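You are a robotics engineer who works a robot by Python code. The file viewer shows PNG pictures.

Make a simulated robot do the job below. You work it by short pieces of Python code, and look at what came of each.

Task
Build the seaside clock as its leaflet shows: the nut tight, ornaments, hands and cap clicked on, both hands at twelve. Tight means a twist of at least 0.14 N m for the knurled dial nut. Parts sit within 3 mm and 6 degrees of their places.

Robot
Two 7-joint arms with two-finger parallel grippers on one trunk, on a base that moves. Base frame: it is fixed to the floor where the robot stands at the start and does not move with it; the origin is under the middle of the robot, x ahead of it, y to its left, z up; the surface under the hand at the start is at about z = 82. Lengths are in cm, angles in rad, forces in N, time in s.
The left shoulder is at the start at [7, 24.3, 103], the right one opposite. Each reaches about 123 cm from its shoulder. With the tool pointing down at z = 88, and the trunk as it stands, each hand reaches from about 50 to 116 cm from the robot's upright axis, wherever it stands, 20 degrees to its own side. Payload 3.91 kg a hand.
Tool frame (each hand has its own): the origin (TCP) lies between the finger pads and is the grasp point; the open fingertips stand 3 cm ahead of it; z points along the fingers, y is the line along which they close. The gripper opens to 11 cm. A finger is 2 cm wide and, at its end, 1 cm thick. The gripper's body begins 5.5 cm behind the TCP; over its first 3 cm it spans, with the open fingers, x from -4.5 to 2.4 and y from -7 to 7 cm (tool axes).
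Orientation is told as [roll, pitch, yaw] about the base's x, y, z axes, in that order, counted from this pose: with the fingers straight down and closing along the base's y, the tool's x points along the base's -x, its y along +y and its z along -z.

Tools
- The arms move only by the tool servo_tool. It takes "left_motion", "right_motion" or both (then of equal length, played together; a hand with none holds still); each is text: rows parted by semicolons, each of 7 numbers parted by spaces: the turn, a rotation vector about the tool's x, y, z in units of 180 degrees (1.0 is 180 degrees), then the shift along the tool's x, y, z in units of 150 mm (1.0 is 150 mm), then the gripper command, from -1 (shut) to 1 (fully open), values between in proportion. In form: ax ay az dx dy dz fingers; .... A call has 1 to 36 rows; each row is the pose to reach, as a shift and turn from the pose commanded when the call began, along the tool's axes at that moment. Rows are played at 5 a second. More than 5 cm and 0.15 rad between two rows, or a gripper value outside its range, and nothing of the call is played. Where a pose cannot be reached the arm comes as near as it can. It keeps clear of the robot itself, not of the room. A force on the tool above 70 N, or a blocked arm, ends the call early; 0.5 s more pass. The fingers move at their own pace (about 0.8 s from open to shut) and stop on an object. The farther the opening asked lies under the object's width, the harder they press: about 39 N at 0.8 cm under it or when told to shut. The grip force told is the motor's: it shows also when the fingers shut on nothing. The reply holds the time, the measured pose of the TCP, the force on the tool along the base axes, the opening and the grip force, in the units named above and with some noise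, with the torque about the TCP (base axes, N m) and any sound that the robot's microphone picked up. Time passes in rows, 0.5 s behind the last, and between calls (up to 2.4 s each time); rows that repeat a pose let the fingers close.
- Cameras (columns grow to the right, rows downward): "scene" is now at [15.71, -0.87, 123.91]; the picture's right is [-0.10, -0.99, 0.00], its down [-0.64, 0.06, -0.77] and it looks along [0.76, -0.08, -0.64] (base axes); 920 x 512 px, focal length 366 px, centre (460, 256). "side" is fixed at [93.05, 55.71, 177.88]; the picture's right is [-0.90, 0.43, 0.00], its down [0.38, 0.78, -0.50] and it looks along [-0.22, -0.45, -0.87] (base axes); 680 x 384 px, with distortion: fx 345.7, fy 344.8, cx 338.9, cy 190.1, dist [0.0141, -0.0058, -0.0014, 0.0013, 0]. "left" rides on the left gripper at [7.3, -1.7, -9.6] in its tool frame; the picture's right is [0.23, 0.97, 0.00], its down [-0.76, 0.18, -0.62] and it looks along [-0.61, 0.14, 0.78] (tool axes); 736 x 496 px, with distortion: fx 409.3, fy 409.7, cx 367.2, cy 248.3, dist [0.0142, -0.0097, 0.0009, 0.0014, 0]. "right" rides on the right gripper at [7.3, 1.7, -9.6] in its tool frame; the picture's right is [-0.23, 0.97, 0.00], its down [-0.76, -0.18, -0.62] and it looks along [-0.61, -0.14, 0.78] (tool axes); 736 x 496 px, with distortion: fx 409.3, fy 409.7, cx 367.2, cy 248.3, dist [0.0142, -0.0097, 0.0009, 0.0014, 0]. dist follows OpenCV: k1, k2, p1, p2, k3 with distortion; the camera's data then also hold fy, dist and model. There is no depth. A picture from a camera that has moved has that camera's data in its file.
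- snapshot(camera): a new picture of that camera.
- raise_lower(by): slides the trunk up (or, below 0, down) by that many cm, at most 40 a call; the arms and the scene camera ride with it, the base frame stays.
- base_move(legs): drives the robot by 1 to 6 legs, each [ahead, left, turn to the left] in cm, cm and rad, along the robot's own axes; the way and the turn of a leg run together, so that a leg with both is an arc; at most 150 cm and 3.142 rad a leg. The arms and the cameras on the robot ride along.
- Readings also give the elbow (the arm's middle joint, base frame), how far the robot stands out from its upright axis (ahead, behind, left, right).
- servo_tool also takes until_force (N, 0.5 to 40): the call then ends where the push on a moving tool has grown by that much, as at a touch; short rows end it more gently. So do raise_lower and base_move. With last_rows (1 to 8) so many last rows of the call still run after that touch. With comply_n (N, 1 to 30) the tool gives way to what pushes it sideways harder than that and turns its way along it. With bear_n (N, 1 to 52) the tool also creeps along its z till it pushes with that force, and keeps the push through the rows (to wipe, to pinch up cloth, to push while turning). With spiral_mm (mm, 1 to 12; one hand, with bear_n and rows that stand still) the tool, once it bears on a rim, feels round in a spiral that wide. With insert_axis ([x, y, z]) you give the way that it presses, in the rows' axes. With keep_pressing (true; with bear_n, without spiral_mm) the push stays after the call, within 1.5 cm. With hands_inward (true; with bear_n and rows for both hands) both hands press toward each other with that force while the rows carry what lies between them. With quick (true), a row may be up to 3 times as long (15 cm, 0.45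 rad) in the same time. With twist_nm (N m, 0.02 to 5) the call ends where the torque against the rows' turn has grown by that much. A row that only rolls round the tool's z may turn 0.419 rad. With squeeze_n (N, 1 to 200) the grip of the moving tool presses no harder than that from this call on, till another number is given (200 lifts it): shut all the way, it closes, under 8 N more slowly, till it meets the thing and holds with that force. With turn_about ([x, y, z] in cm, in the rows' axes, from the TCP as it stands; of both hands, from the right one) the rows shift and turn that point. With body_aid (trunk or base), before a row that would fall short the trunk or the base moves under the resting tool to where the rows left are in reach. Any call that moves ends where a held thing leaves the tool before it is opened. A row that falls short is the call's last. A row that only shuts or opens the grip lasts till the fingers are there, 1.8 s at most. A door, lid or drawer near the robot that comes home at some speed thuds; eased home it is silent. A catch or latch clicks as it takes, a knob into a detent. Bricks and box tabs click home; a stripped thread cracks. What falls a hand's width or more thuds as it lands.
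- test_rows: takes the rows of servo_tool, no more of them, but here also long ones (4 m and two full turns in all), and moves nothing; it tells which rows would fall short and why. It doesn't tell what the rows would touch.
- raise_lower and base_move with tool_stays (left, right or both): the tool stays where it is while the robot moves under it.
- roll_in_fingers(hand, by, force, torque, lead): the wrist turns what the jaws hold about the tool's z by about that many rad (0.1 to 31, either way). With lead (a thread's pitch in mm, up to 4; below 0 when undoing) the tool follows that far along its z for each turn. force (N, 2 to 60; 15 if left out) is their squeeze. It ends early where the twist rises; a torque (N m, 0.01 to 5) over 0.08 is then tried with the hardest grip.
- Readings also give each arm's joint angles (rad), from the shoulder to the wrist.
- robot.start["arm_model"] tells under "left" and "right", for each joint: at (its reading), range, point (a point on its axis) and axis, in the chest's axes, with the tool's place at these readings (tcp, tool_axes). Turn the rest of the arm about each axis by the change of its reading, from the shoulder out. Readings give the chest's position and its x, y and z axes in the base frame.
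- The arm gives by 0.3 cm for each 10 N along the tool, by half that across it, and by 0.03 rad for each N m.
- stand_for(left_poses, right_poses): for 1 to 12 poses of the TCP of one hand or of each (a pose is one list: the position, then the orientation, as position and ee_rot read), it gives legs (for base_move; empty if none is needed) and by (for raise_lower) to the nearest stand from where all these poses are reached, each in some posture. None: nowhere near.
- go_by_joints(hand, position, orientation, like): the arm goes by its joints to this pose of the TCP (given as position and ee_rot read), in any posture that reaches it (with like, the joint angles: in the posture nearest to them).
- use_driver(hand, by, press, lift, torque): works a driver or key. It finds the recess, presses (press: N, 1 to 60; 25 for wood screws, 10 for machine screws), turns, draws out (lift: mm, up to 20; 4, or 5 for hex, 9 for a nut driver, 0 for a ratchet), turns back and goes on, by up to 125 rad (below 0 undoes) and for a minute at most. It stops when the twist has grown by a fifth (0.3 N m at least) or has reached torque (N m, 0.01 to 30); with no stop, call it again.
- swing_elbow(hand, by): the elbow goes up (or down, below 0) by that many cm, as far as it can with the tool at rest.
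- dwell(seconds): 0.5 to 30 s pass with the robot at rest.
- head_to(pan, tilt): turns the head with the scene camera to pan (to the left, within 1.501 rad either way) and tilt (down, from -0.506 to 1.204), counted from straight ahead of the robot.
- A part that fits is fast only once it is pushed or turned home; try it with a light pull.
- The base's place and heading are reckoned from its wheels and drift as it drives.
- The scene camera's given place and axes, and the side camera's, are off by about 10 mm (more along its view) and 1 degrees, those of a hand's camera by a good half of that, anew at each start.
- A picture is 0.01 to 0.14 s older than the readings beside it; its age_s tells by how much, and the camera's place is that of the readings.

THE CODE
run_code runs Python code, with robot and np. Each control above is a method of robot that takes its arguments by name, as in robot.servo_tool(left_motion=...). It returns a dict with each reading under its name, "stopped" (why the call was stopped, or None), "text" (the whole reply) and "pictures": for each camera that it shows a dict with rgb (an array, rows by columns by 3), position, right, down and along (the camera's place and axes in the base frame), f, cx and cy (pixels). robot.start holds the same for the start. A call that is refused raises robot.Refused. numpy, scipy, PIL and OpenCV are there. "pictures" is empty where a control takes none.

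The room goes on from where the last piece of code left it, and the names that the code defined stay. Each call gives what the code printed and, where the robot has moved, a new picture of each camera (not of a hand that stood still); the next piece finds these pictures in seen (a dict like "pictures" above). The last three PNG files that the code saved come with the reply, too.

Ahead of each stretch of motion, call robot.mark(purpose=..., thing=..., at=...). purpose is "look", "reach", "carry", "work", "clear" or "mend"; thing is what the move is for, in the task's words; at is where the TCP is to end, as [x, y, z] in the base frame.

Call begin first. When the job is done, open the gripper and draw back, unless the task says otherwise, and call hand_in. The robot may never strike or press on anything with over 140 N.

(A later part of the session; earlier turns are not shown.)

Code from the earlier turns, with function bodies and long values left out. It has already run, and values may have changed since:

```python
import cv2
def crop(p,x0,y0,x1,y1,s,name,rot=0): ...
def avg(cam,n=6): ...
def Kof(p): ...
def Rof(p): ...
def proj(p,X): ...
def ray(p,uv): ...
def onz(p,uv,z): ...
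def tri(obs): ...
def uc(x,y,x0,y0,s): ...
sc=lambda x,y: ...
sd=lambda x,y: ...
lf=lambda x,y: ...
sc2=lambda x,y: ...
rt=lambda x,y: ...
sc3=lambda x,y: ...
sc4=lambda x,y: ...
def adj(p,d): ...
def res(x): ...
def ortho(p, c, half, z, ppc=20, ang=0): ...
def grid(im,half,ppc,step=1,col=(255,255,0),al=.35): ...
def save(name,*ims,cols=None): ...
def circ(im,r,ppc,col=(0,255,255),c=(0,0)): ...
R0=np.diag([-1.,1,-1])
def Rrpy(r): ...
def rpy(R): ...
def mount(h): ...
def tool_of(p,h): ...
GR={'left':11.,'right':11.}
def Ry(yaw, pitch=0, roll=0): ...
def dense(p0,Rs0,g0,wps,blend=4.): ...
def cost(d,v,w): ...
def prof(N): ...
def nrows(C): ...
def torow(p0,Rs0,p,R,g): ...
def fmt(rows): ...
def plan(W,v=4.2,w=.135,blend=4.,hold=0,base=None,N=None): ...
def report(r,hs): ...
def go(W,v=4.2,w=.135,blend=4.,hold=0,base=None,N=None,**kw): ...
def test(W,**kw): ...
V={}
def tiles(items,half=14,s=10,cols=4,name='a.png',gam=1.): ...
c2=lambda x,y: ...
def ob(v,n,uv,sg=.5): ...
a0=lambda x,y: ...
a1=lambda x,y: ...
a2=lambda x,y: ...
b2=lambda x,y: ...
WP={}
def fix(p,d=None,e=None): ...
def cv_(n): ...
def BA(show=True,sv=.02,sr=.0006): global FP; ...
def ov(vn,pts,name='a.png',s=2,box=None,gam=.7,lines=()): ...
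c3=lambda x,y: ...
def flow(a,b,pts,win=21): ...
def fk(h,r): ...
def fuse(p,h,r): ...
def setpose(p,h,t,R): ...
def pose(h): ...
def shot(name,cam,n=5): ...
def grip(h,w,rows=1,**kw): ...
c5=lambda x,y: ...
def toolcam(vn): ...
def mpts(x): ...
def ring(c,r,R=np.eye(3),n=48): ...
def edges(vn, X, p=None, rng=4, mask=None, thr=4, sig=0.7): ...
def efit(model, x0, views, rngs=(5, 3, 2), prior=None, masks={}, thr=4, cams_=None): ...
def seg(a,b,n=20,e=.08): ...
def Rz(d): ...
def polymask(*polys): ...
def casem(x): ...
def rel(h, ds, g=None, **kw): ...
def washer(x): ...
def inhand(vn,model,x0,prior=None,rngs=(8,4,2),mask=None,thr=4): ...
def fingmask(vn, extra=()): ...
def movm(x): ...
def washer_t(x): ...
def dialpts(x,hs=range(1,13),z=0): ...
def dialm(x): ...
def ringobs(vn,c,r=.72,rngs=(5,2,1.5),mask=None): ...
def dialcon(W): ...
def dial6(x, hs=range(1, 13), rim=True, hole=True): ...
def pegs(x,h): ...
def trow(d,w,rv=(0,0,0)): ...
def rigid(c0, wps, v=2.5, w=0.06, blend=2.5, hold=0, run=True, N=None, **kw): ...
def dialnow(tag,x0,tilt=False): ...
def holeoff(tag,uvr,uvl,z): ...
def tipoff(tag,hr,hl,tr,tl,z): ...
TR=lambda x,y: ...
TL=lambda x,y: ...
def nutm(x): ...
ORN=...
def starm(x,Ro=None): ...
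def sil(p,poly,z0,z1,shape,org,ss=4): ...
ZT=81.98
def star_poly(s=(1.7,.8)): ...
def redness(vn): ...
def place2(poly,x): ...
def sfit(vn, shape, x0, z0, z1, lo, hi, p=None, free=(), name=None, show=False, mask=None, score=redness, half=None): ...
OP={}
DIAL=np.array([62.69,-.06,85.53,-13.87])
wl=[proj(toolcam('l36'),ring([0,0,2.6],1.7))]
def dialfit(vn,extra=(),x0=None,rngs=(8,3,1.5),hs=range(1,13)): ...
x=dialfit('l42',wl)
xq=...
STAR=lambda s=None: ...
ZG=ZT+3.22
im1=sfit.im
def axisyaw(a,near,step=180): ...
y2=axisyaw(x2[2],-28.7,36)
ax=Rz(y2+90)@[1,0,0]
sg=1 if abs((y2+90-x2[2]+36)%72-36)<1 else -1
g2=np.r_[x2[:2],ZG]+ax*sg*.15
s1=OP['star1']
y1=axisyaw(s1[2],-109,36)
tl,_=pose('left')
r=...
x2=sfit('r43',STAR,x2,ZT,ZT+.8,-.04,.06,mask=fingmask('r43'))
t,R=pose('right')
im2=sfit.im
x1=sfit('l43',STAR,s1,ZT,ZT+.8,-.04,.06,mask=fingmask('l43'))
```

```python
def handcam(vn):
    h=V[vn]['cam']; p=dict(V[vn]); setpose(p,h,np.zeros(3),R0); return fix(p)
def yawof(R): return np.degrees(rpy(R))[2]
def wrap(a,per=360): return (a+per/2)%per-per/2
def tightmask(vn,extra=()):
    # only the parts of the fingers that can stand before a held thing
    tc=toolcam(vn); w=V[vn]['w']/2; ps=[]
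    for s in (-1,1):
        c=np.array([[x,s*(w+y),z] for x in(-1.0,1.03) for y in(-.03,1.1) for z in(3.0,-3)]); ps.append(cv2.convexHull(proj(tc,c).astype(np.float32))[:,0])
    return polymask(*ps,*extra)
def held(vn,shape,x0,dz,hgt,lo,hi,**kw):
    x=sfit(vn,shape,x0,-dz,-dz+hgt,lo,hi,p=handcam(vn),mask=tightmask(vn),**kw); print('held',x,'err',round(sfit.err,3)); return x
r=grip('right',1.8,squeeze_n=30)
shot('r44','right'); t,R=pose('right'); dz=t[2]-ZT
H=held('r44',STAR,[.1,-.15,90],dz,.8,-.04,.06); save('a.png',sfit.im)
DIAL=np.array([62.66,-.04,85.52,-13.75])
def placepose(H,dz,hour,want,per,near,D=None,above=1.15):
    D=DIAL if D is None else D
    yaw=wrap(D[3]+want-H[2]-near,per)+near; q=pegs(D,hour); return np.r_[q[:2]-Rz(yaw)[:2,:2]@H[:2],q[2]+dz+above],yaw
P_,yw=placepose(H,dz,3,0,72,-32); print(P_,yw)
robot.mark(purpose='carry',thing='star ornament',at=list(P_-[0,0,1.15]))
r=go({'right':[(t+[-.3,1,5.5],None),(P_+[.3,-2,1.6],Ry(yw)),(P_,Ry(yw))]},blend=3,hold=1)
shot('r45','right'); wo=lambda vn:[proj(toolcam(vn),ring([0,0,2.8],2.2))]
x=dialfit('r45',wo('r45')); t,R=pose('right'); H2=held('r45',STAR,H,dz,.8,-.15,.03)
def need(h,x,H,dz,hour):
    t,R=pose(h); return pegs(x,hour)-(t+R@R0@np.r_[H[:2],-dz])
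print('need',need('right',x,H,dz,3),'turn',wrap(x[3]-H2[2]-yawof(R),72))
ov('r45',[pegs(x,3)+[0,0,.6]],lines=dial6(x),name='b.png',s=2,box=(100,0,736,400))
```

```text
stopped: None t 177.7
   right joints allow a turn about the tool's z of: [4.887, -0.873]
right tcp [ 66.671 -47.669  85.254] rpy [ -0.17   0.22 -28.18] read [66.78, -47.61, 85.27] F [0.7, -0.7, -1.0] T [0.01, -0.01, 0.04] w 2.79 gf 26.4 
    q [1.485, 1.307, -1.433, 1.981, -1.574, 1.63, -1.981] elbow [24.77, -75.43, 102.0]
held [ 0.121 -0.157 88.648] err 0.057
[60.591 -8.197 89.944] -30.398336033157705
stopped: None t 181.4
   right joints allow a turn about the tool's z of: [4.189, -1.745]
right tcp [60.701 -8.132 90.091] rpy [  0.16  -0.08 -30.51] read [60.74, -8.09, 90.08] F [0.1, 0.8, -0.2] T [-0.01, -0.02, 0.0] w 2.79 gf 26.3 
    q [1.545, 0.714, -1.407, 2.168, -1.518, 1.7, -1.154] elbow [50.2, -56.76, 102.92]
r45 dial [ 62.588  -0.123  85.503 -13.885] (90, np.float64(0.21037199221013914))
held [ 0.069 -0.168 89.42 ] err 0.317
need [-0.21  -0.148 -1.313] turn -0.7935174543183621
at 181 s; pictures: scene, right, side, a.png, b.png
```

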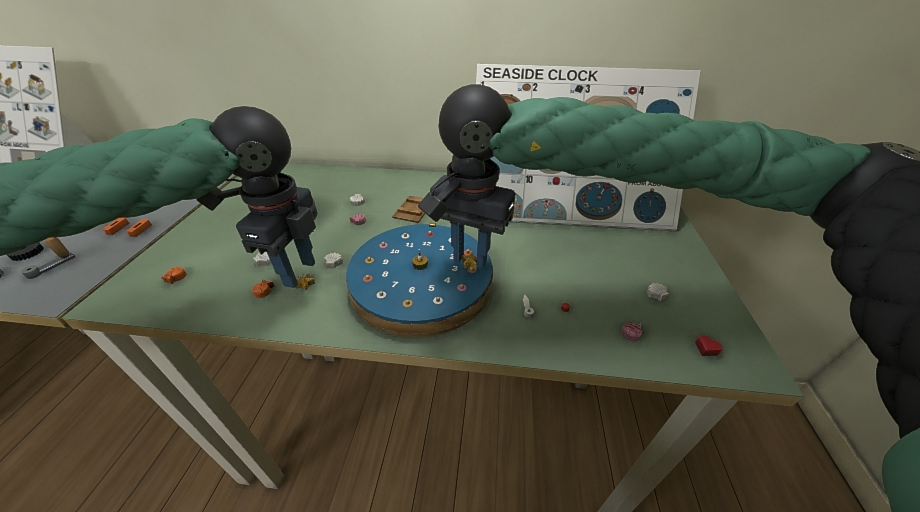

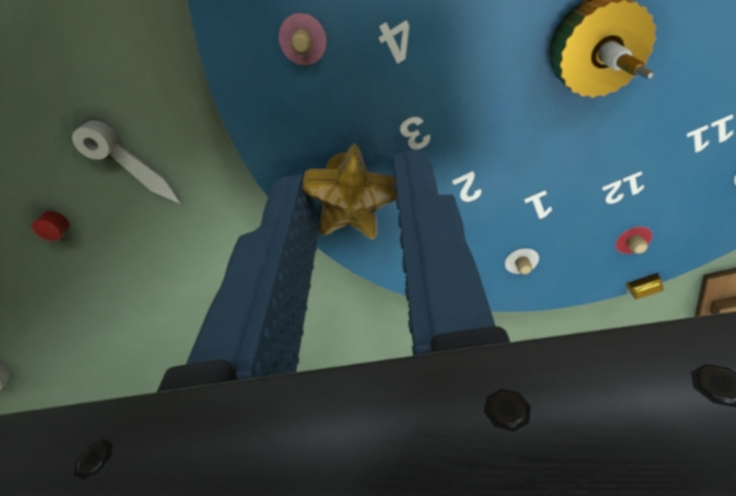

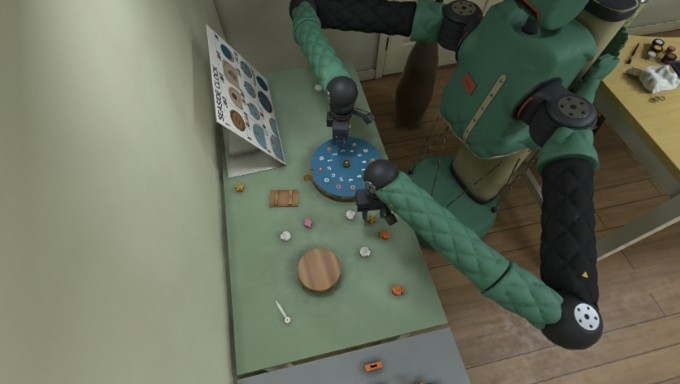

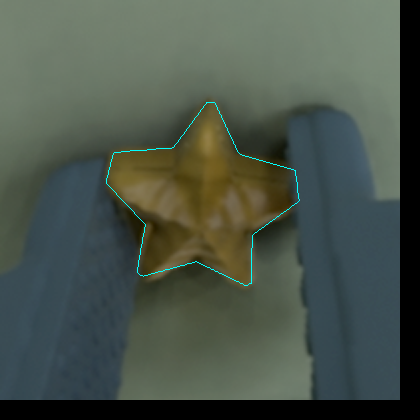

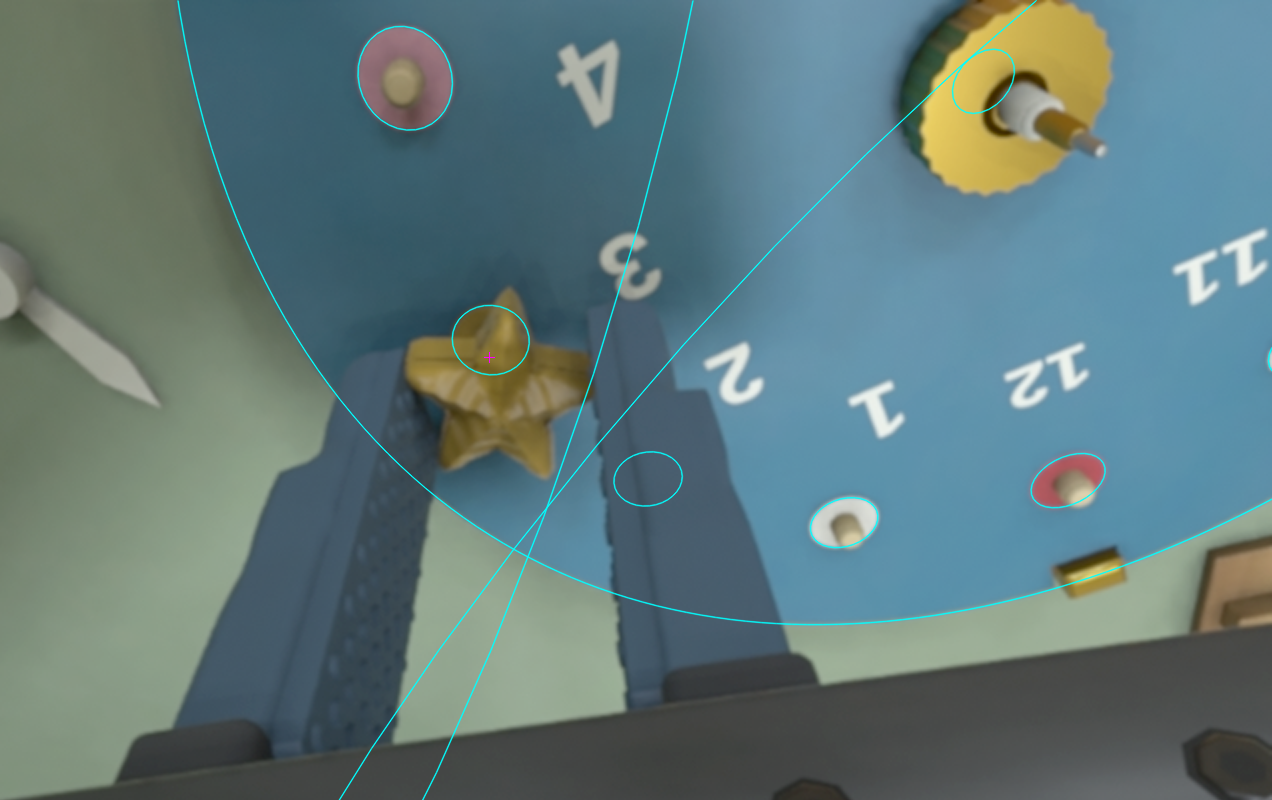

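```python
def proj(p,X):
    X=np.atleast_2d(np.array(X,float)); c=(X-p['position'])@Rof(p)
    K,d=Kof(p); z=np.maximum(c[:,2],.05); x=c[:,0]/z; y=c[:,1]/z; r2=np.minimum(x*x+y*y,1.8)
    k=1+d[0]*r2+d[1]*r2*r2; xc,yc=np.clip(x,-1.4,1.4),np.clip(y,-1.4,1.4)
    xd=x*k+2*d[2]*xc*yc+d[3]*(r2+2*xc*xc); yd=y*k+d[2]*(r2+2*yc*yc)+2*d[3]*xc*yc
    return np.clip(np.stack([K[0,0]*xd+K[0,2],K[1,1]*yd+K[1,2]],1),-2e4,2e4)
def damp(n): 
    n=np.array(n[:2]); return np.r_[np.where(np.abs(n)>.14,n-.07*np.sign(n),n/2),0]
def lower(h,n,extra=.25,f=4,turn=0):
    t,R=pose(h); d=damp(n); tot=-n[2]+extra; zs=[.1,.35]+list(np.arange(.65,tot,.25))+[tot]
    rows=[trow(R.T@(d*(.7 if i==0 else 1)-[0,0,z]),GR[h],(0,0,-np.radians(turn)*(.7 if i==0 else 1))) for i,z in enumerate(zs)]
    r=robot.servo_tool(**{h+'_motion':fmt(rows)},until_force=f); report(r,[h]); return r
x=dialfit('r45',wo('r45')); n=need('right',x,H,dz,3); print(n)
r=lower('right',n)
shot('r46','right'); x=dialfit('r46',wo('r46')); print('need',need('right',x,H,dz,3))
ov('r46',[],s=5,box=(260,110,460,270))
```

```text
r45 dial [ 62.588  -0.123  85.503 -13.885] (90, np.float64(0.21037199221013914))
[-0.21  -0.148 -1.313]
stopped: stopped in row 7 (right hand): the force on the tool changed by as much as was asked; the commanded pose now lies on the row's line, as far along as the tool got t 183.4
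   right joints allow a turn about the tool's z of: [4.189, -1.745] | heard: snap | stopped in row 7 (right hand): the force on the tool changed by as much as was asked; the commanded pose now lies on the row's line, as far along as the tool got
right tcp [60.526 -8.381 88.836] rpy [  0.12  -0.14 -30.43] read [60.56, -8.38, 88.88] F [0.3, 0.8, 0.9] T [0.02, 0.02, 0.02] w 2.79 gf 26.6 
    q [1.527, 0.721, -1.415, 2.175, -1.538, 1.691, -1.159] elbow [50.08, -57.32, 102.28]
r46 dial [ 62.533  -0.168  85.566 -13.514] (88, np.float64(0.17157056913835417))
need [-0.038  0.046  0.004]
at 183 s; pictures: scene, right, side, a.png
```

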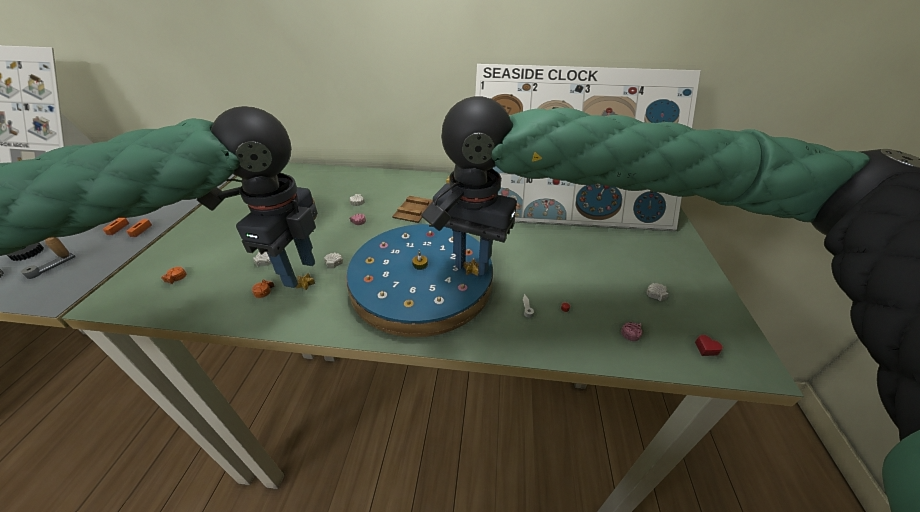

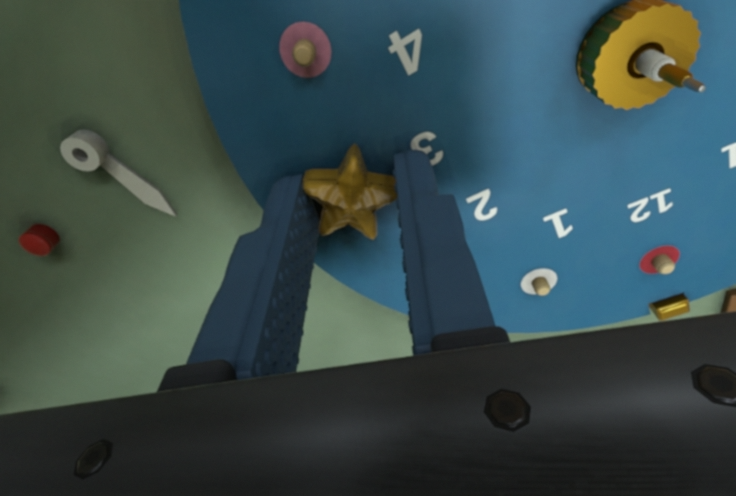

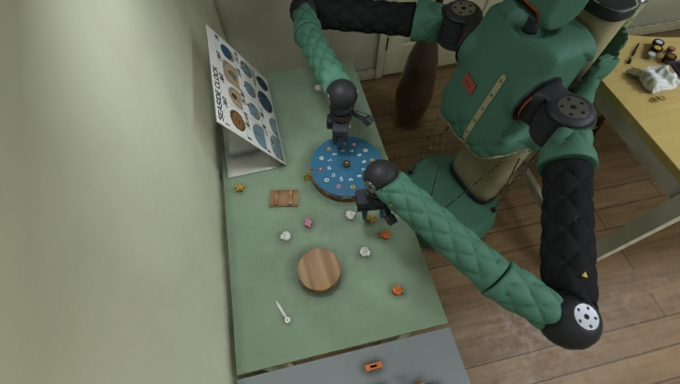

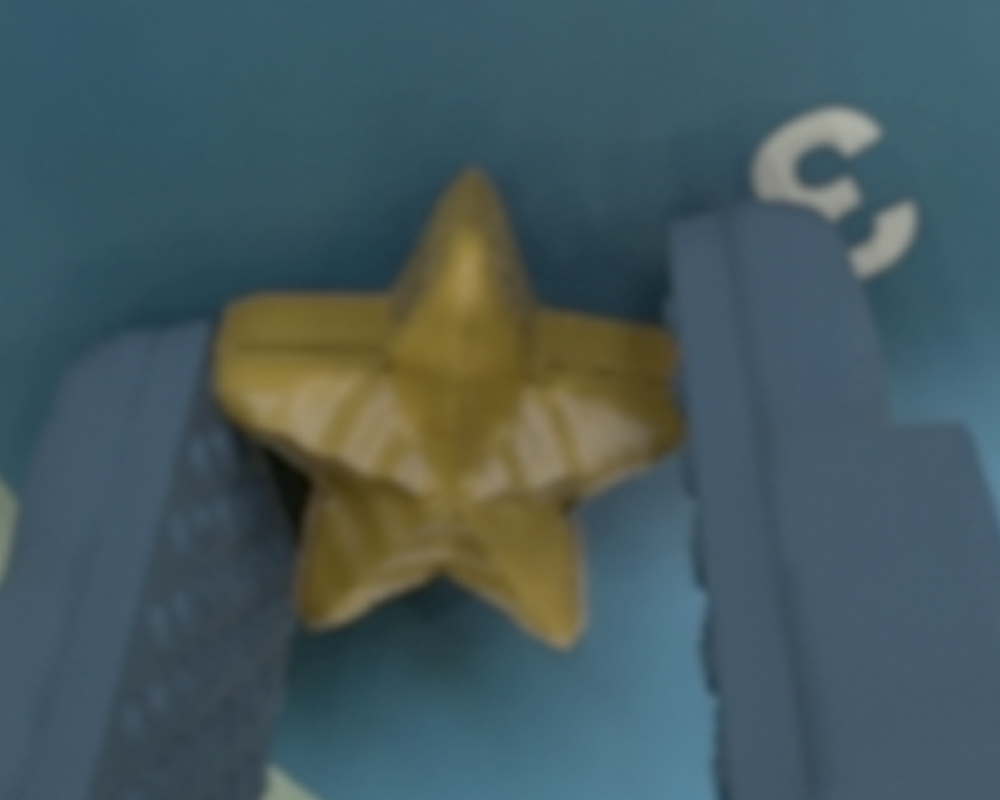

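```python
def presspull(h,down=.22,up=.16):
    r=robot.servo_tool(**{h+'_motion':fmt([trow([0,0,z],GR[h]) for z in (down,down,0,-up,-up,-up)])}); report(r,[h]); print('mean force',r.get(h+'_mean force')); return r
robot.mark(purpose='work',thing='star ornament',at=[60.53,-8.38,88.8])
r=presspull('right')
shot('r47','right',3); x=dialfit('r47',wo('r47')); print('need',need('right',x,H,dz,3))
```

```text
stopped: None t 184.7
   right joints allow a turn about the tool's z of: [4.189, -1.745]
right tcp [60.527 -8.39  88.841] rpy [  0.12  -0.14 -30.42] read [60.56, -8.39, 88.89] F [1.4, 1.3, -1.5] T [0.01, 0.05, 0.04] w 2.79 gf 26.3 
    q [1.527, 0.721, -1.415, 2.175, -1.538, 1.691, -1.159] elbow [50.08, -57.32, 102.28]
mean force [0.54, 1.54, -1.51]
r47 dial [ 62.529  -0.177  85.566 -13.474] (87, np.float64(0.16129374520700532))
need [-0.037  0.045 -0.001]
at 185 s; pictures: scene, side
```

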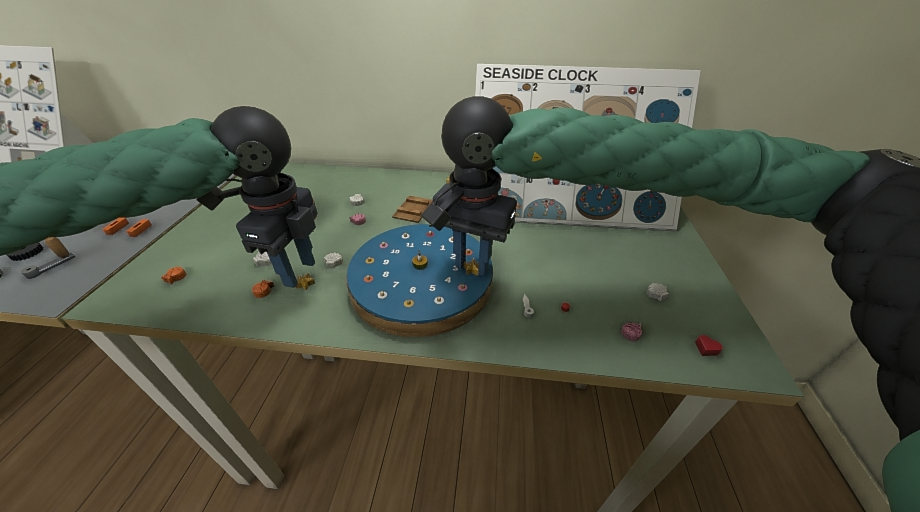

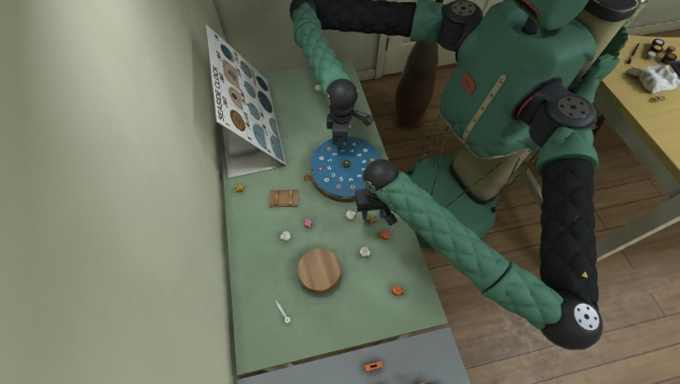

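```python
robot.mark(purpose='clear',thing='star ornament',at=[60.5,-8.4,92])
r=grip('right',4.)
tr,_=pose('right'); hp=ORN['heart']
y1=axisyaw(x1[2],-109,36); g1=np.r_[x1[:2],ZG]+Rz(y1+90)@[.15,0,0]
Wp={'right':[(tr+[0,-.3,3.3],Ry(-34),4.),([hp[0]+1,hp[1]+2.5,92],Ry(-128),4.3),([hp[0],hp[1],87.8],Ry(-135),4.3)],
    'left':[(g1+[0,0,1.3],Ry(y1),4.1),(g1+[0,0,.03],Ry(y1),3.9)]}
test(Wp,w=.145,blend=2.)
robot.mark(purpose='reach',thing='star ornament',at=list(g1))
r=go(Wp,blend=2.,w=.145)
shot('r48','right'); shot('l48','left',3)
x1=sfit('l48',STAR,x1,ZT,ZT+.8,-.04,.06,mask=fingmask('l48')); t,R=pose('left'); loc=R.T@(np.r_[x1[:2],ZT]-t); print('star1',x1,sfit.err,'in tool',loc)
assert abs(loc[0])<.3 and abs(loc[1]+.15)<.4 and 3.05<loc[2]<3.45
r=grip('left',1.8,squeeze_n=30)
shot('l49','left'); t,R=pose('left'); dz=t[2]-ZT
H=held('l49',STAR,[-loc[0],-.15,90],dz,.8,-.04,.06); im=sfit.im
DIAL=np.array([62.62,-.07,85.52,-13.7])
P_,yw=placepose(H,dz,6,0,72,-104); print(P_,yw)
robot.mark(purpose='carry',thing='star ornament',at=list(P_-[0,0,1.15]))
r=go({'left':[(t+[-.2,-.3,5.8],None),(P_+[.5,1,1.6],Ry(yw)),(P_,Ry(yw))]},blend=2.5,hold=1)
shot('l50','left'); x=dialfit('l50',wo('l50')); t,R=pose('left'); n=need('left',x,H,dz,6); print('need',n,'turn',wrap(x[3]-H[2]-yawof(R),72))
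ov('l50',[pegs(x,6)+[0,0,.6]],lines=dial6(x),name='b.png',s=1.5,box=(0,0,736,400))
save('a.png',im,grid(ortho(cv_('r48'),hp,2.625,82.95,80),2.625,80,al=.2))
```

```text
stopped: None t 185.7
   right joints allow a turn about the tool's z of: [4.189, -1.745]
right tcp [60.569 -8.319 88.914] rpy [  0.03  -0.11 -30.35] read [60.52, -8.23, 88.94] F [0.0, 0.0, -0.8] T [0.0, -0.01, -0.01] w 4.01 gf 0.0 
    q [1.527, 0.721, -1.415, 2.175, -1.536, 1.693, -1.159] elbow [50.08, -57.32, 102.28]
15 rows: every row is in reach
stopped: None t 189.9
   left joints allow a turn about the tool's z of: [2.269, -3.665] | right joints allow a turn about the tool's z of: [2.793, -3.142]
right tcp [ 43.879 -39.428  87.661] rpy [  -0.13    0.23 -135.23] read [43.91, -39.36, 87.66] F [-0.4, 0.3, 0.5] T [0.02, -0.01, -0.02] w 4.19 gf 0.1 
    q [1.443, 1.55, -1.347, 2.513, -1.501, 1.621, 0.183] elbow [11.81, -78.15, 104.2]
left tcp [63.933 19.091 85.28 ] rpy [  -0.23   -0.11 -109.02] read [63.95, 19.08, 85.31] F [0.0, 0.0, 0.0] T [0.0, 0.0, 0.04] w 3.91 gf 0.0 
    q [1.464, 0.909, -1.424, 2.14, 1.546, -1.655, -0.679] elbow [43.01, 64.78, 100.24]
star1 [ 63.777  19.354 -19.01 ] 0.06783883635287637 in tool [ 0.204 -0.22   3.301]
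stopped: None t 190.9
   left joints allow a turn about the tool's z of: [2.269, -3.665]
left tcp [63.94  19.093 85.269] rpy [  -0.08    0.07 -108.98] read [63.94, 19.08, 85.3] F [0.2, -0.3, -0.5] T [-0.01, 0.0, -0.01] w 2.8 gf 26.8 
    q [1.464, 0.909, -1.424, 2.142, 1.543, -1.656, -0.677] elbow [43.07, 64.59, 100.54]
held [-0.188 -0.152 90.46 ] err 0.045
[54.366  1.748 89.959] -104.15972761197906
stopped: None t 193.0
   left joints allow a turn about the tool's z of: [2.793, -3.142]
left tcp [54.438  1.679 90.143] rpy [   0.19   -0.15 -104.56] read [54.43, 1.66, 90.07] F [-0.8, 0.8, 0.0] T [0.02, -0.02, -0.01] w 2.8 gf 26.5 
    q [1.539, 0.597, -1.408, 2.244, 1.63, -1.695, -0.176] elbow [53.46, 51.74, 103.04]
l50 dial [ 62.573  -0.12   85.485 -13.388] (141, np.float64(0.08411747010421514))
need [-0.14  -0.016 -1.369] turn 0.7100132052469945
at 193 s; pictures: scene, right, left, side, b.png, a.png
```

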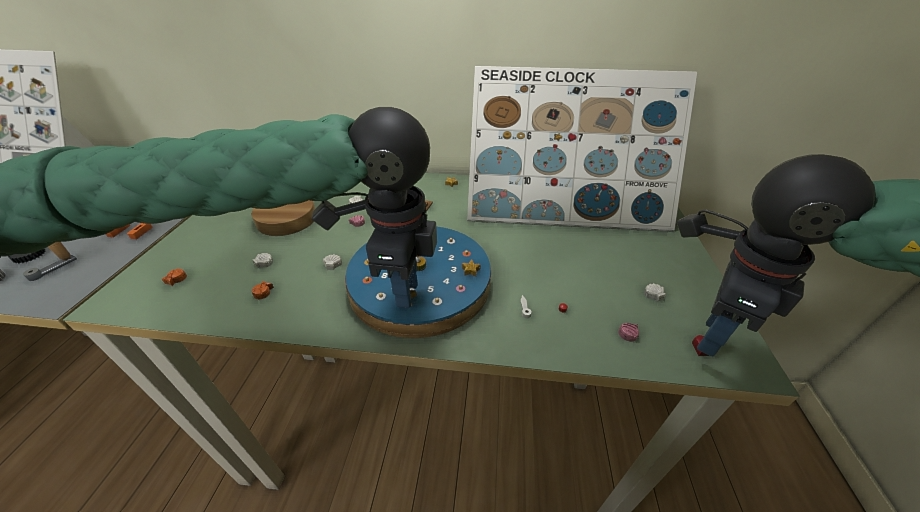

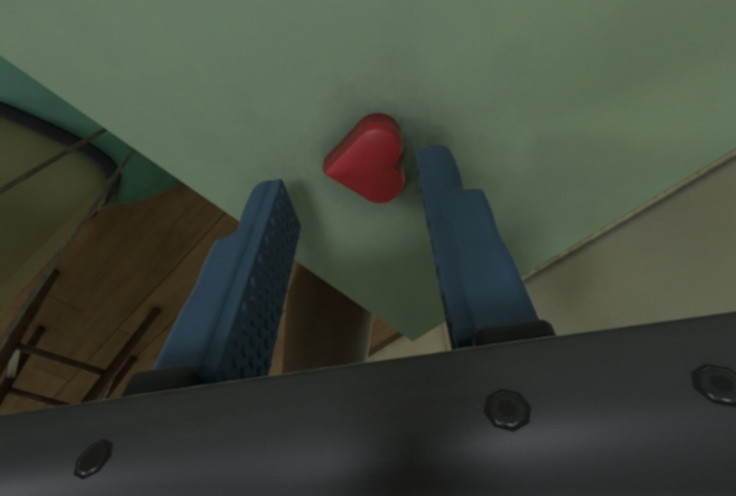

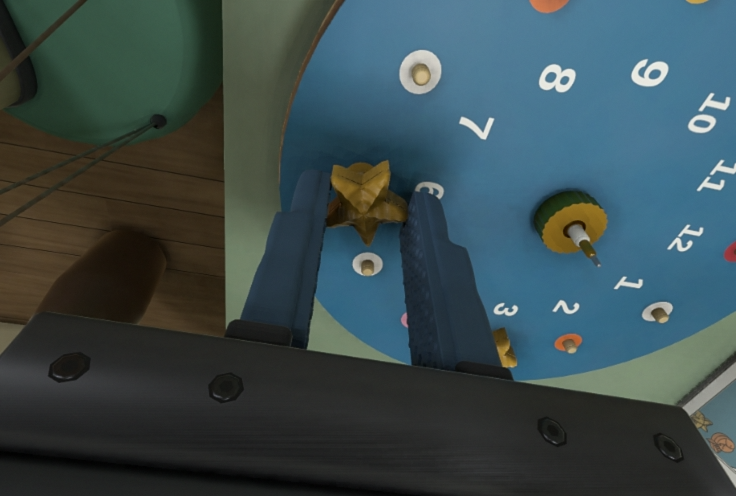

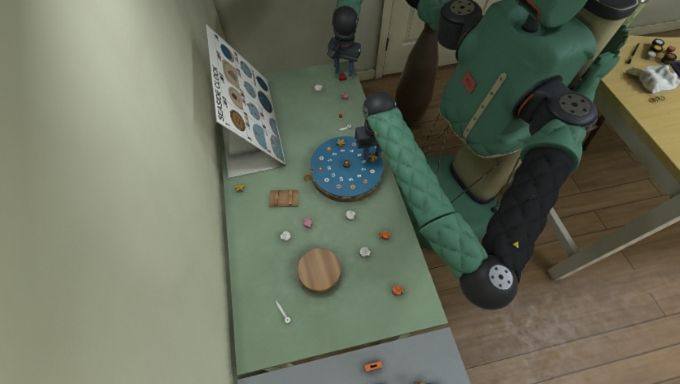

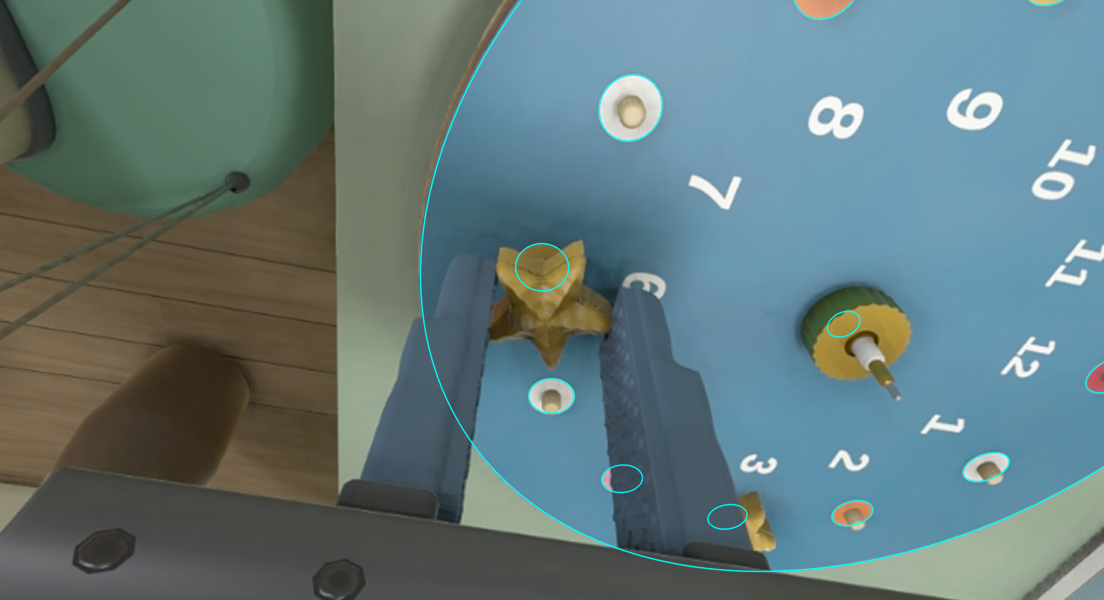

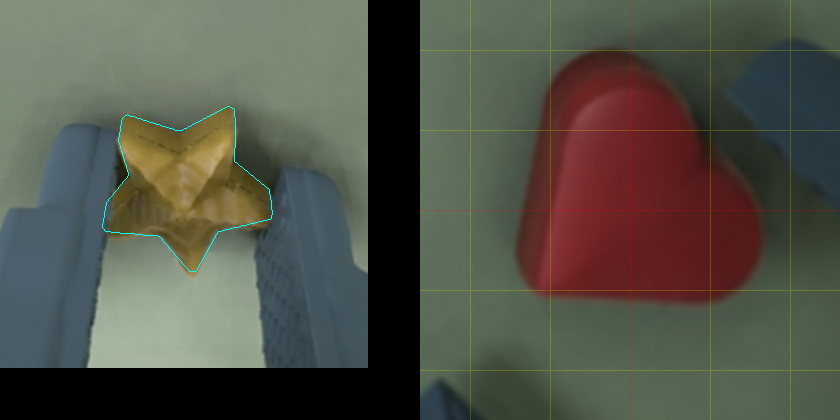

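```python
def heard(r): return [l for l in r['text'].split('\n') if l.startswith('heard')]
r=lower('left',n,turn=.5)
shot('l51','left',3); x=dialfit('l51',wo('l51')); n=need('left',x,H,dz,6); print('need',n)
if heard(r) and abs(n[2])<.15:
    robot.mark(purpose='work',thing='star ornament',at=list(pose('left')[0])); r=presspull('left')
# leaflet plane
G=np.array([WP[k] for k in ['g0','g1','g2','g3','h0','h2','h3','ctrA','capB','pinkB']]); g0=G.mean(0); nrm=np.linalg.svd(G-g0)[2][2]
eu=WP['g0']-WP['g3']; eu-=nrm*(eu@nrm); eu/=np.linalg.norm(eu); ev=np.cross(nrm,eu); ev*=np.sign(ev[2])
def leaf(vn,c,half,ppc):
    n=int(2*half*ppc); g=(np.arange(n)+.5)/ppc-half; a,b=np.meshgrid(g,-g); c=c-nrm*((c-g0)@nrm)
    uv=proj(cv_(vn),(c+a[...,None]*eu+b[...,None]*ev).reshape(-1,3)).reshape(n,n,2).astype(np.float32)
    return (255*(cv2.remap(V[vn]['rgb'],uv[...,0],uv[...,1],cv2.INTER_CUBIC)/255.)**.7).astype(np.uint8)
save('a.png',leaf('r1',WP['capB'],4.6,120)); save('b.png',leaf('r1',WP['ctrA'],3.3,160))
```

```text
stopped: stopped in row 6 (left hand): the force on the tool changed by as much as was asked; the commanded pose now lies on the row's line, as far along as the tool got t 194.6
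   left joints allow a turn about the tool's z of: [2.793, -3.142] | stopped in row 6 (left hand): the force on the tool changed by as much as was asked; the commanded pose now lies on the row's line, as far along as the tool got
left tcp [54.185  1.824 89.295] rpy [   0.17   -0.09 -104.1 ] read [54.15, 1.78, 89.31] F [-0.2, -0.1, 1.8] T [0.01, 0.0, 0.0] w 2.8 gf 27.3 
    q [1.529, 0.599, -1.415, 2.25, 1.618, -1.691, -0.168] elbow [53.53, 51.55, 102.3]
l51 dial [ 62.517  -0.044  85.535 -13.398] (142, np.float64(0.07398108023851017))
need [ 0.06  -0.086 -0.47 ]
at 195 s; pictures: scene, left, side, a.png, b.png
```

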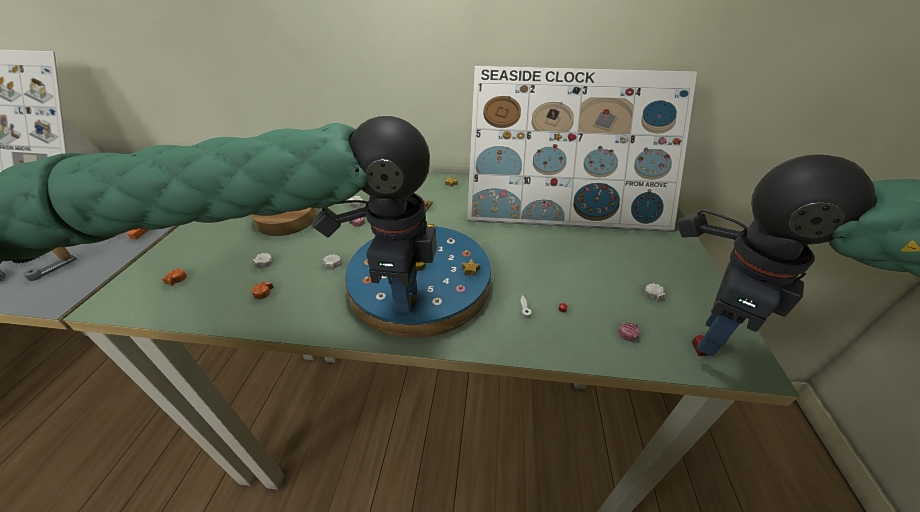

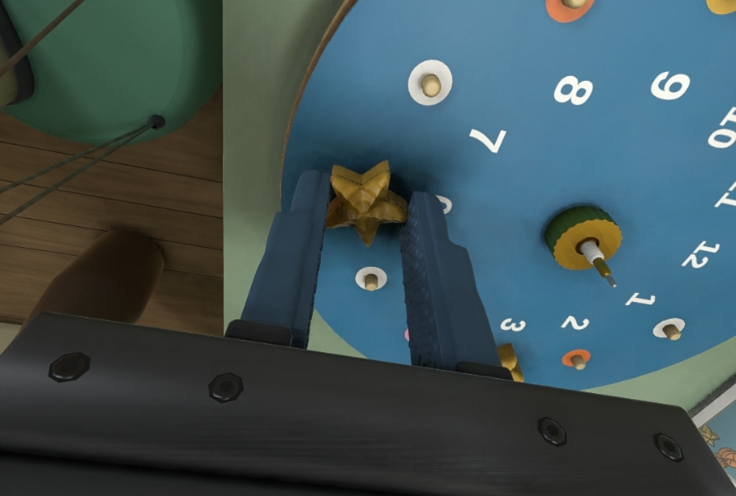

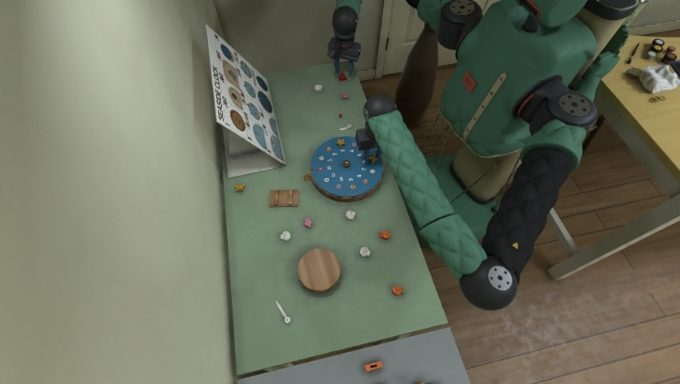

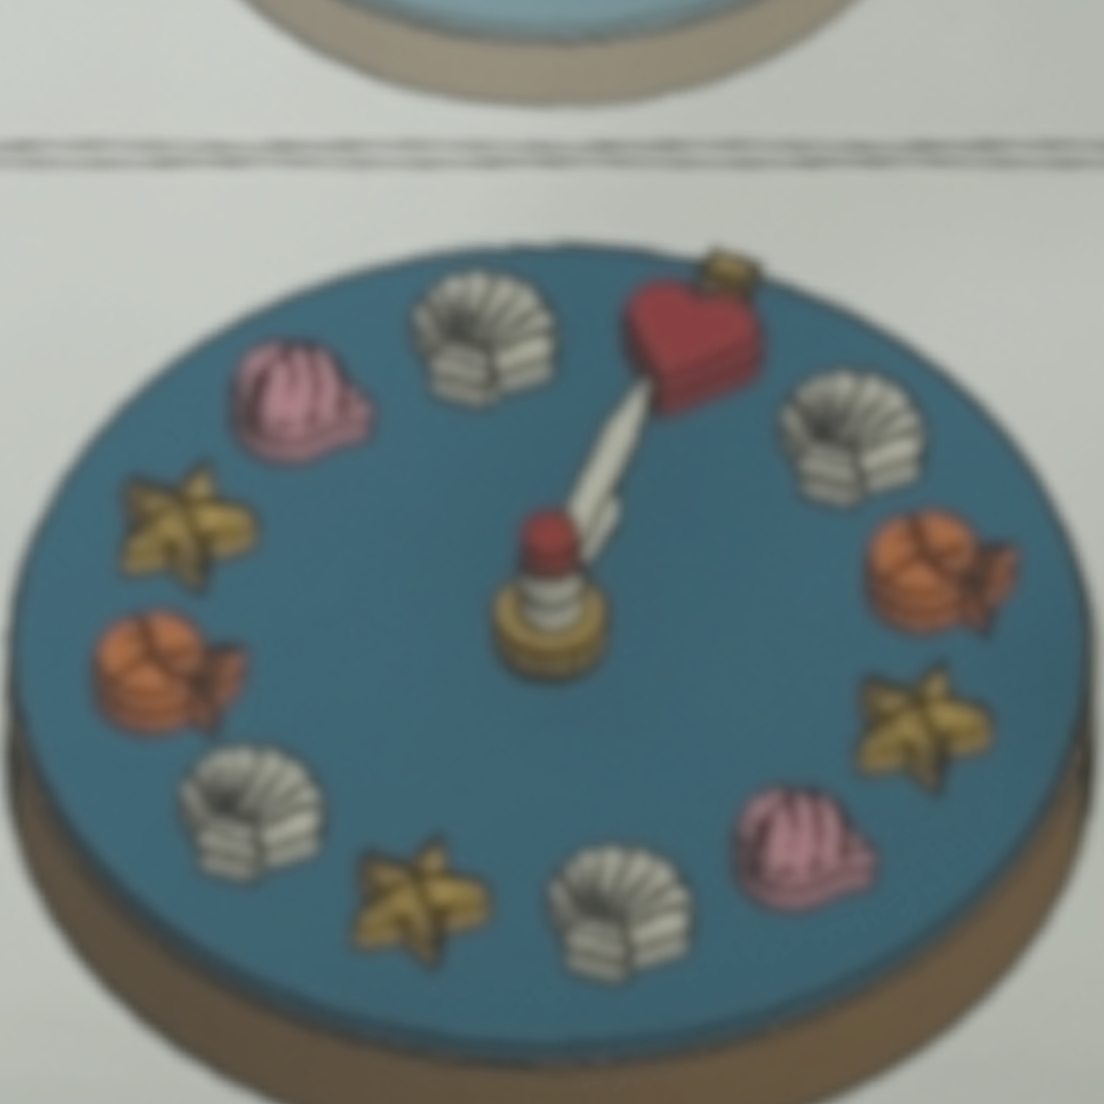

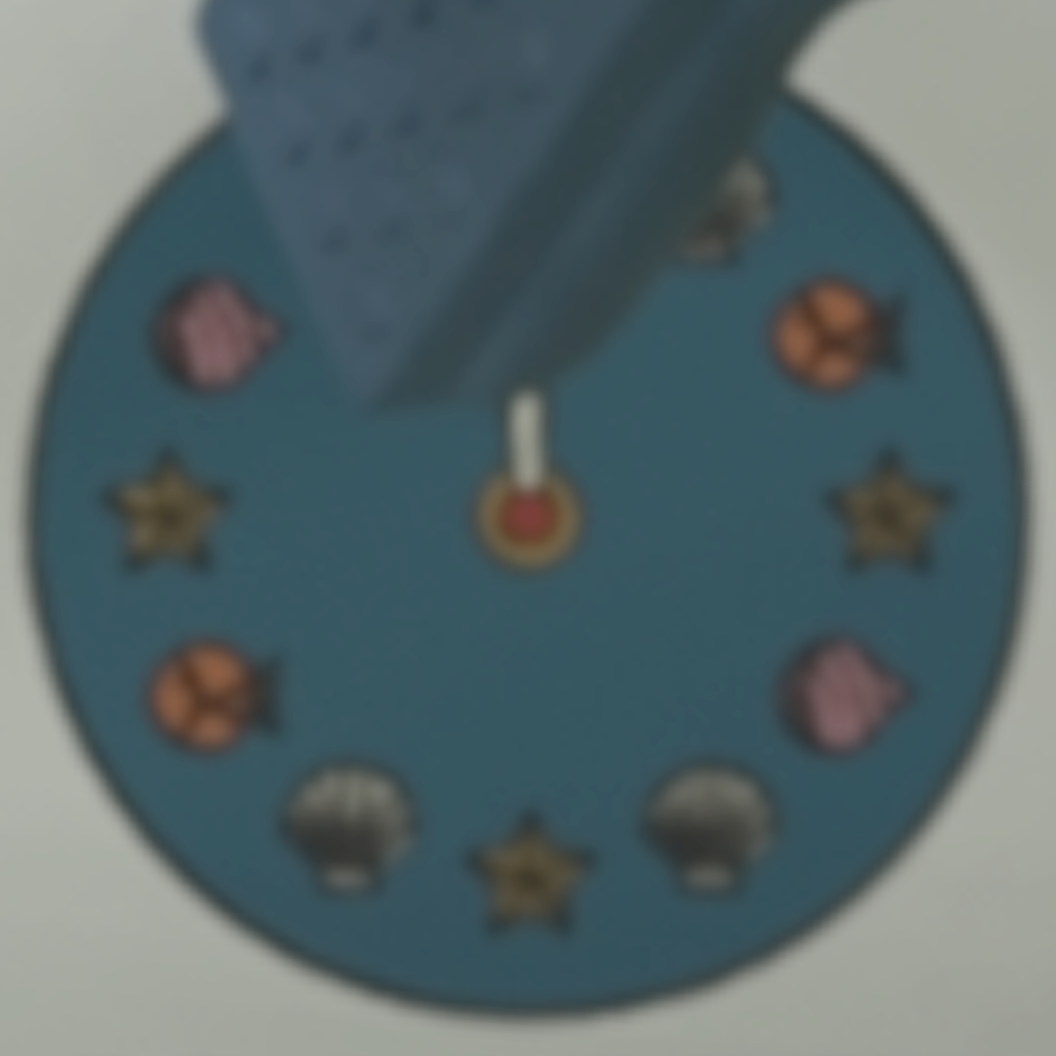

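```python
robot.mark(purpose='work',thing='star ornament',at=[54.25,1.75,88.82])
r=rel('left',[[0,0,0]]*2,bear_n=10,spiral_mm=2)
shot('l52','left',3); x=dialfit('l52',wo('l52')); n=need('left',x,H,dz,6); print('need',n)
if abs(n[2])<.15: r=presspull('left',down=0,up=.18)
def heart_poly(s=(.85,.68,2.85)):
    r_,a,L=s; b=L/2-r_; tip=np.array([-L/2,0]); c=np.array([b,a]); d=c-tip; a0=np.arctan2(d[1],d[0])+np.arcsin(r_/np.linalg.norm(d))+np.pi/2; a1=-np.arcsin(min(a/r_,1))
    an=np.linspace(a0,a1,14); q=c+r_*np.c_[np.cos(an),np.sin(an)]; return np.vstack([tip,q,q[-2::-1]*[1,-1]])
xh=sfit('r48',heart_poly,np.r_[44.2,-39.8,-48,.85,.68,2.85],ZT,ZT+.95,0.0,.3,free=(0,1,2),mask=fingmask('r48')); print(xh,sfit.err); save('a.png',sfit.im)
```

```text
stopped: stopped in row 2 (left hand): it sank and bears again, or is held from two sides; the commanded pose is now the measured one t 199.3
   left joints allow a turn about the tool's z of: [2.793, -3.142] | the left tool went since the first touch: [0.0, -0.25, -0.56] | heard: snap | stopped in row 2 (left hand): it sank and bears again, or is held from two sides; the commanded pose is now the measured one
left tcp [54.322  1.594 88.748] rpy [  -0.03   -0.24 -104.06] read [54.35, 1.54, 88.84] F [0.3, -1.2, 0.8] T [-0.06, 0.06, -0.01] w 2.84 gf 26.4 
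    q [1.518, 0.595, -1.417, 2.248, 1.609, -1.688, -0.168] elbow [53.7, 51.29, 101.62]
l52 dial [ 62.597  -0.052  85.562 -13.062] (126, np.float64(0.08338973377770753))
need [0.004 0.091 0.103]
stopped: None t 200.5
   left joints allow a turn about the tool's z of: [2.793, -3.142]
left tcp [54.193  1.467 88.842] rpy [  -0.09   -0.13 -104.  ] read [54.13, 1.52, 88.84] F [0.0, 1.2, -2.4] T [0.03, 0.17, 0.01] w 2.84 gf 26.3 
    q [1.52, 0.593, -1.417, 2.246, 1.613, -1.691, -0.164] elbow [53.78, 51.25, 101.71]
mean force [-0.12, 0.59, -1.96]
[ 43.953 -39.599 -51.976   0.884   0.696   2.975] 0.03420454909733231
at 201 s; pictures: scene, left, side, a.png
```

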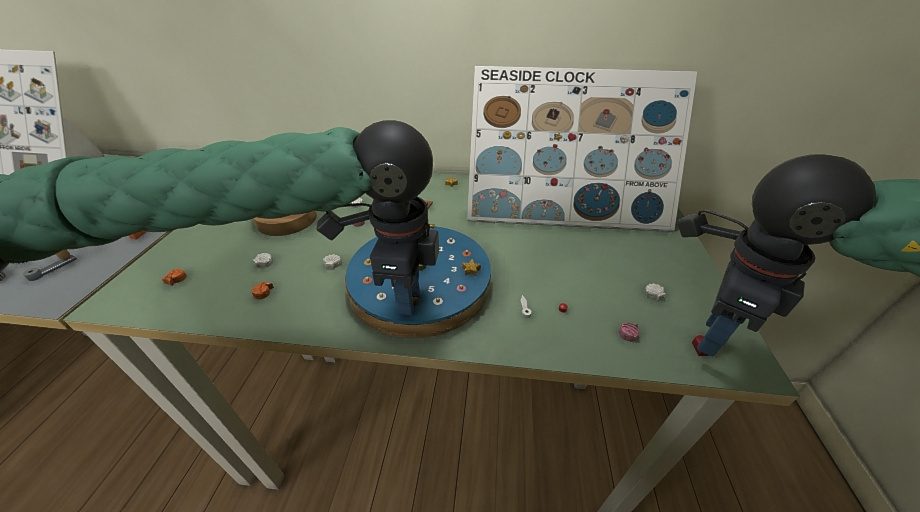

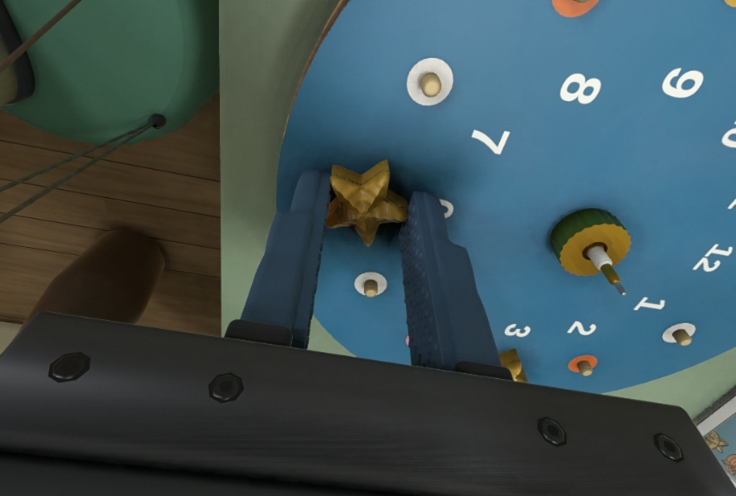

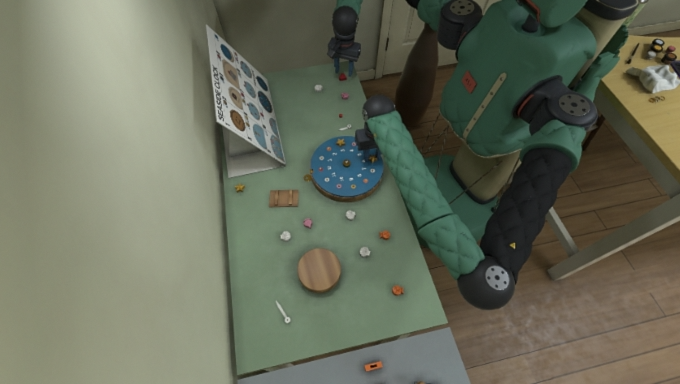

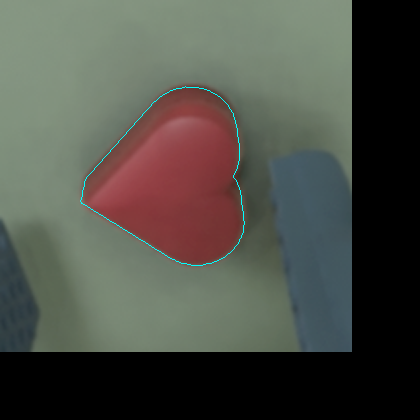

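```python
tc=toolcam('l50')
for uv in [(38,313),(685,407)]:
    d=ray(tc,uv)[0]; print(tc['position']+d*(-5.5-tc['position'][2])/d[2], tc['position']+d*(2.4-tc['position'][0])/d[0])
e=onz(cv_('r18'),[(0,283),(160,362)],ZT); print('table back edge',e)
print('leaflet base edge',onz(cv_('r10'),[(378,340),(735,233)],ZT+.1),onz(cv_('r11'),[(515,327),(735,265)],ZT+.1))
nw=np.array([-.974,.228,0]); nl=np.array([.19,.982,0]); s3=OP['star3']
def clear(t,R):
    box=np.array([[x,y,z] for x in(-4.5,2.4) for y in(-6.2,6.2) for z in(-5.5,-10)]); b2=np.array([[x,y,z] for x in(-2.4,2.4) for y in(-6.2,6.2) for z in(-5.5,-10)])
    o=[]
    for B in (box,b2):
        Q=t+B@R.T; o.append((((Q-[101.3,-9,0])@nw).min().round(1),((Q-WP['leafL'])@nl).min().round(1)))
    w=t+R@[0,0,-19]; return o,((w-[101.3,-9,0])@nw).round(1),((w-WP['leafL'])@nl).round(1)
for pt in (15,18,21,25):
    R=Ry(-55,pt); t=np.r_[s3[:2],ZT+.45]-R@[0,0,3]; print(pt,t,clear(t,R))
crop(V['sc40'],365,140,450,250,8,'a.png'); crop(V['r18'],0,250,220,420,4,'b.png')
```

```text
[ 2.139 -5.593 -5.5  ] [ 2.4   -5.414 -5.698]
[ 2.219  5.67  -5.5  ] [ 2.4    5.433 -5.639]
table back edge [[105.8     4.95   81.98 ]
 [109.117  14.857  81.98 ]]
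leaflet base edge [[ 79.975 -10.884  82.08 ]
 [ 98.403 -14.508  82.08 ]] [[ 87.758 -12.154  82.08 ]
 [ 97.25  -14.207  82.08 ]]
15 [95.972 -8.28  85.328] ([(np.float64(-1.0), np.float64(-1.2)), (np.float64(0.6), np.float64(0.2))], np.float64(9.0), np.float64(8.7))
18 [95.886 -8.157 85.283] ([(np.float64(-0.6), np.float64(-0.9)), (np.float64(0.9), np.float64(0.5))], np.float64(9.8), np.float64(9.5))
21 [95.801 -8.036 85.231] ([(np.float64(-0.2), np.float64(-0.5)), (np.float64(1.2), np.float64(0.9))], np.float64(10.7), np.float64(10.2))
25 [95.69  -7.878 85.149] ([(np.float64(0.3), np.float64(-0.0)), (np.float64(1.7), np.float64(1.3))], np.float64(11.7), np.float64(11.2))
at 201 s; pictures: a.png, b.png
```

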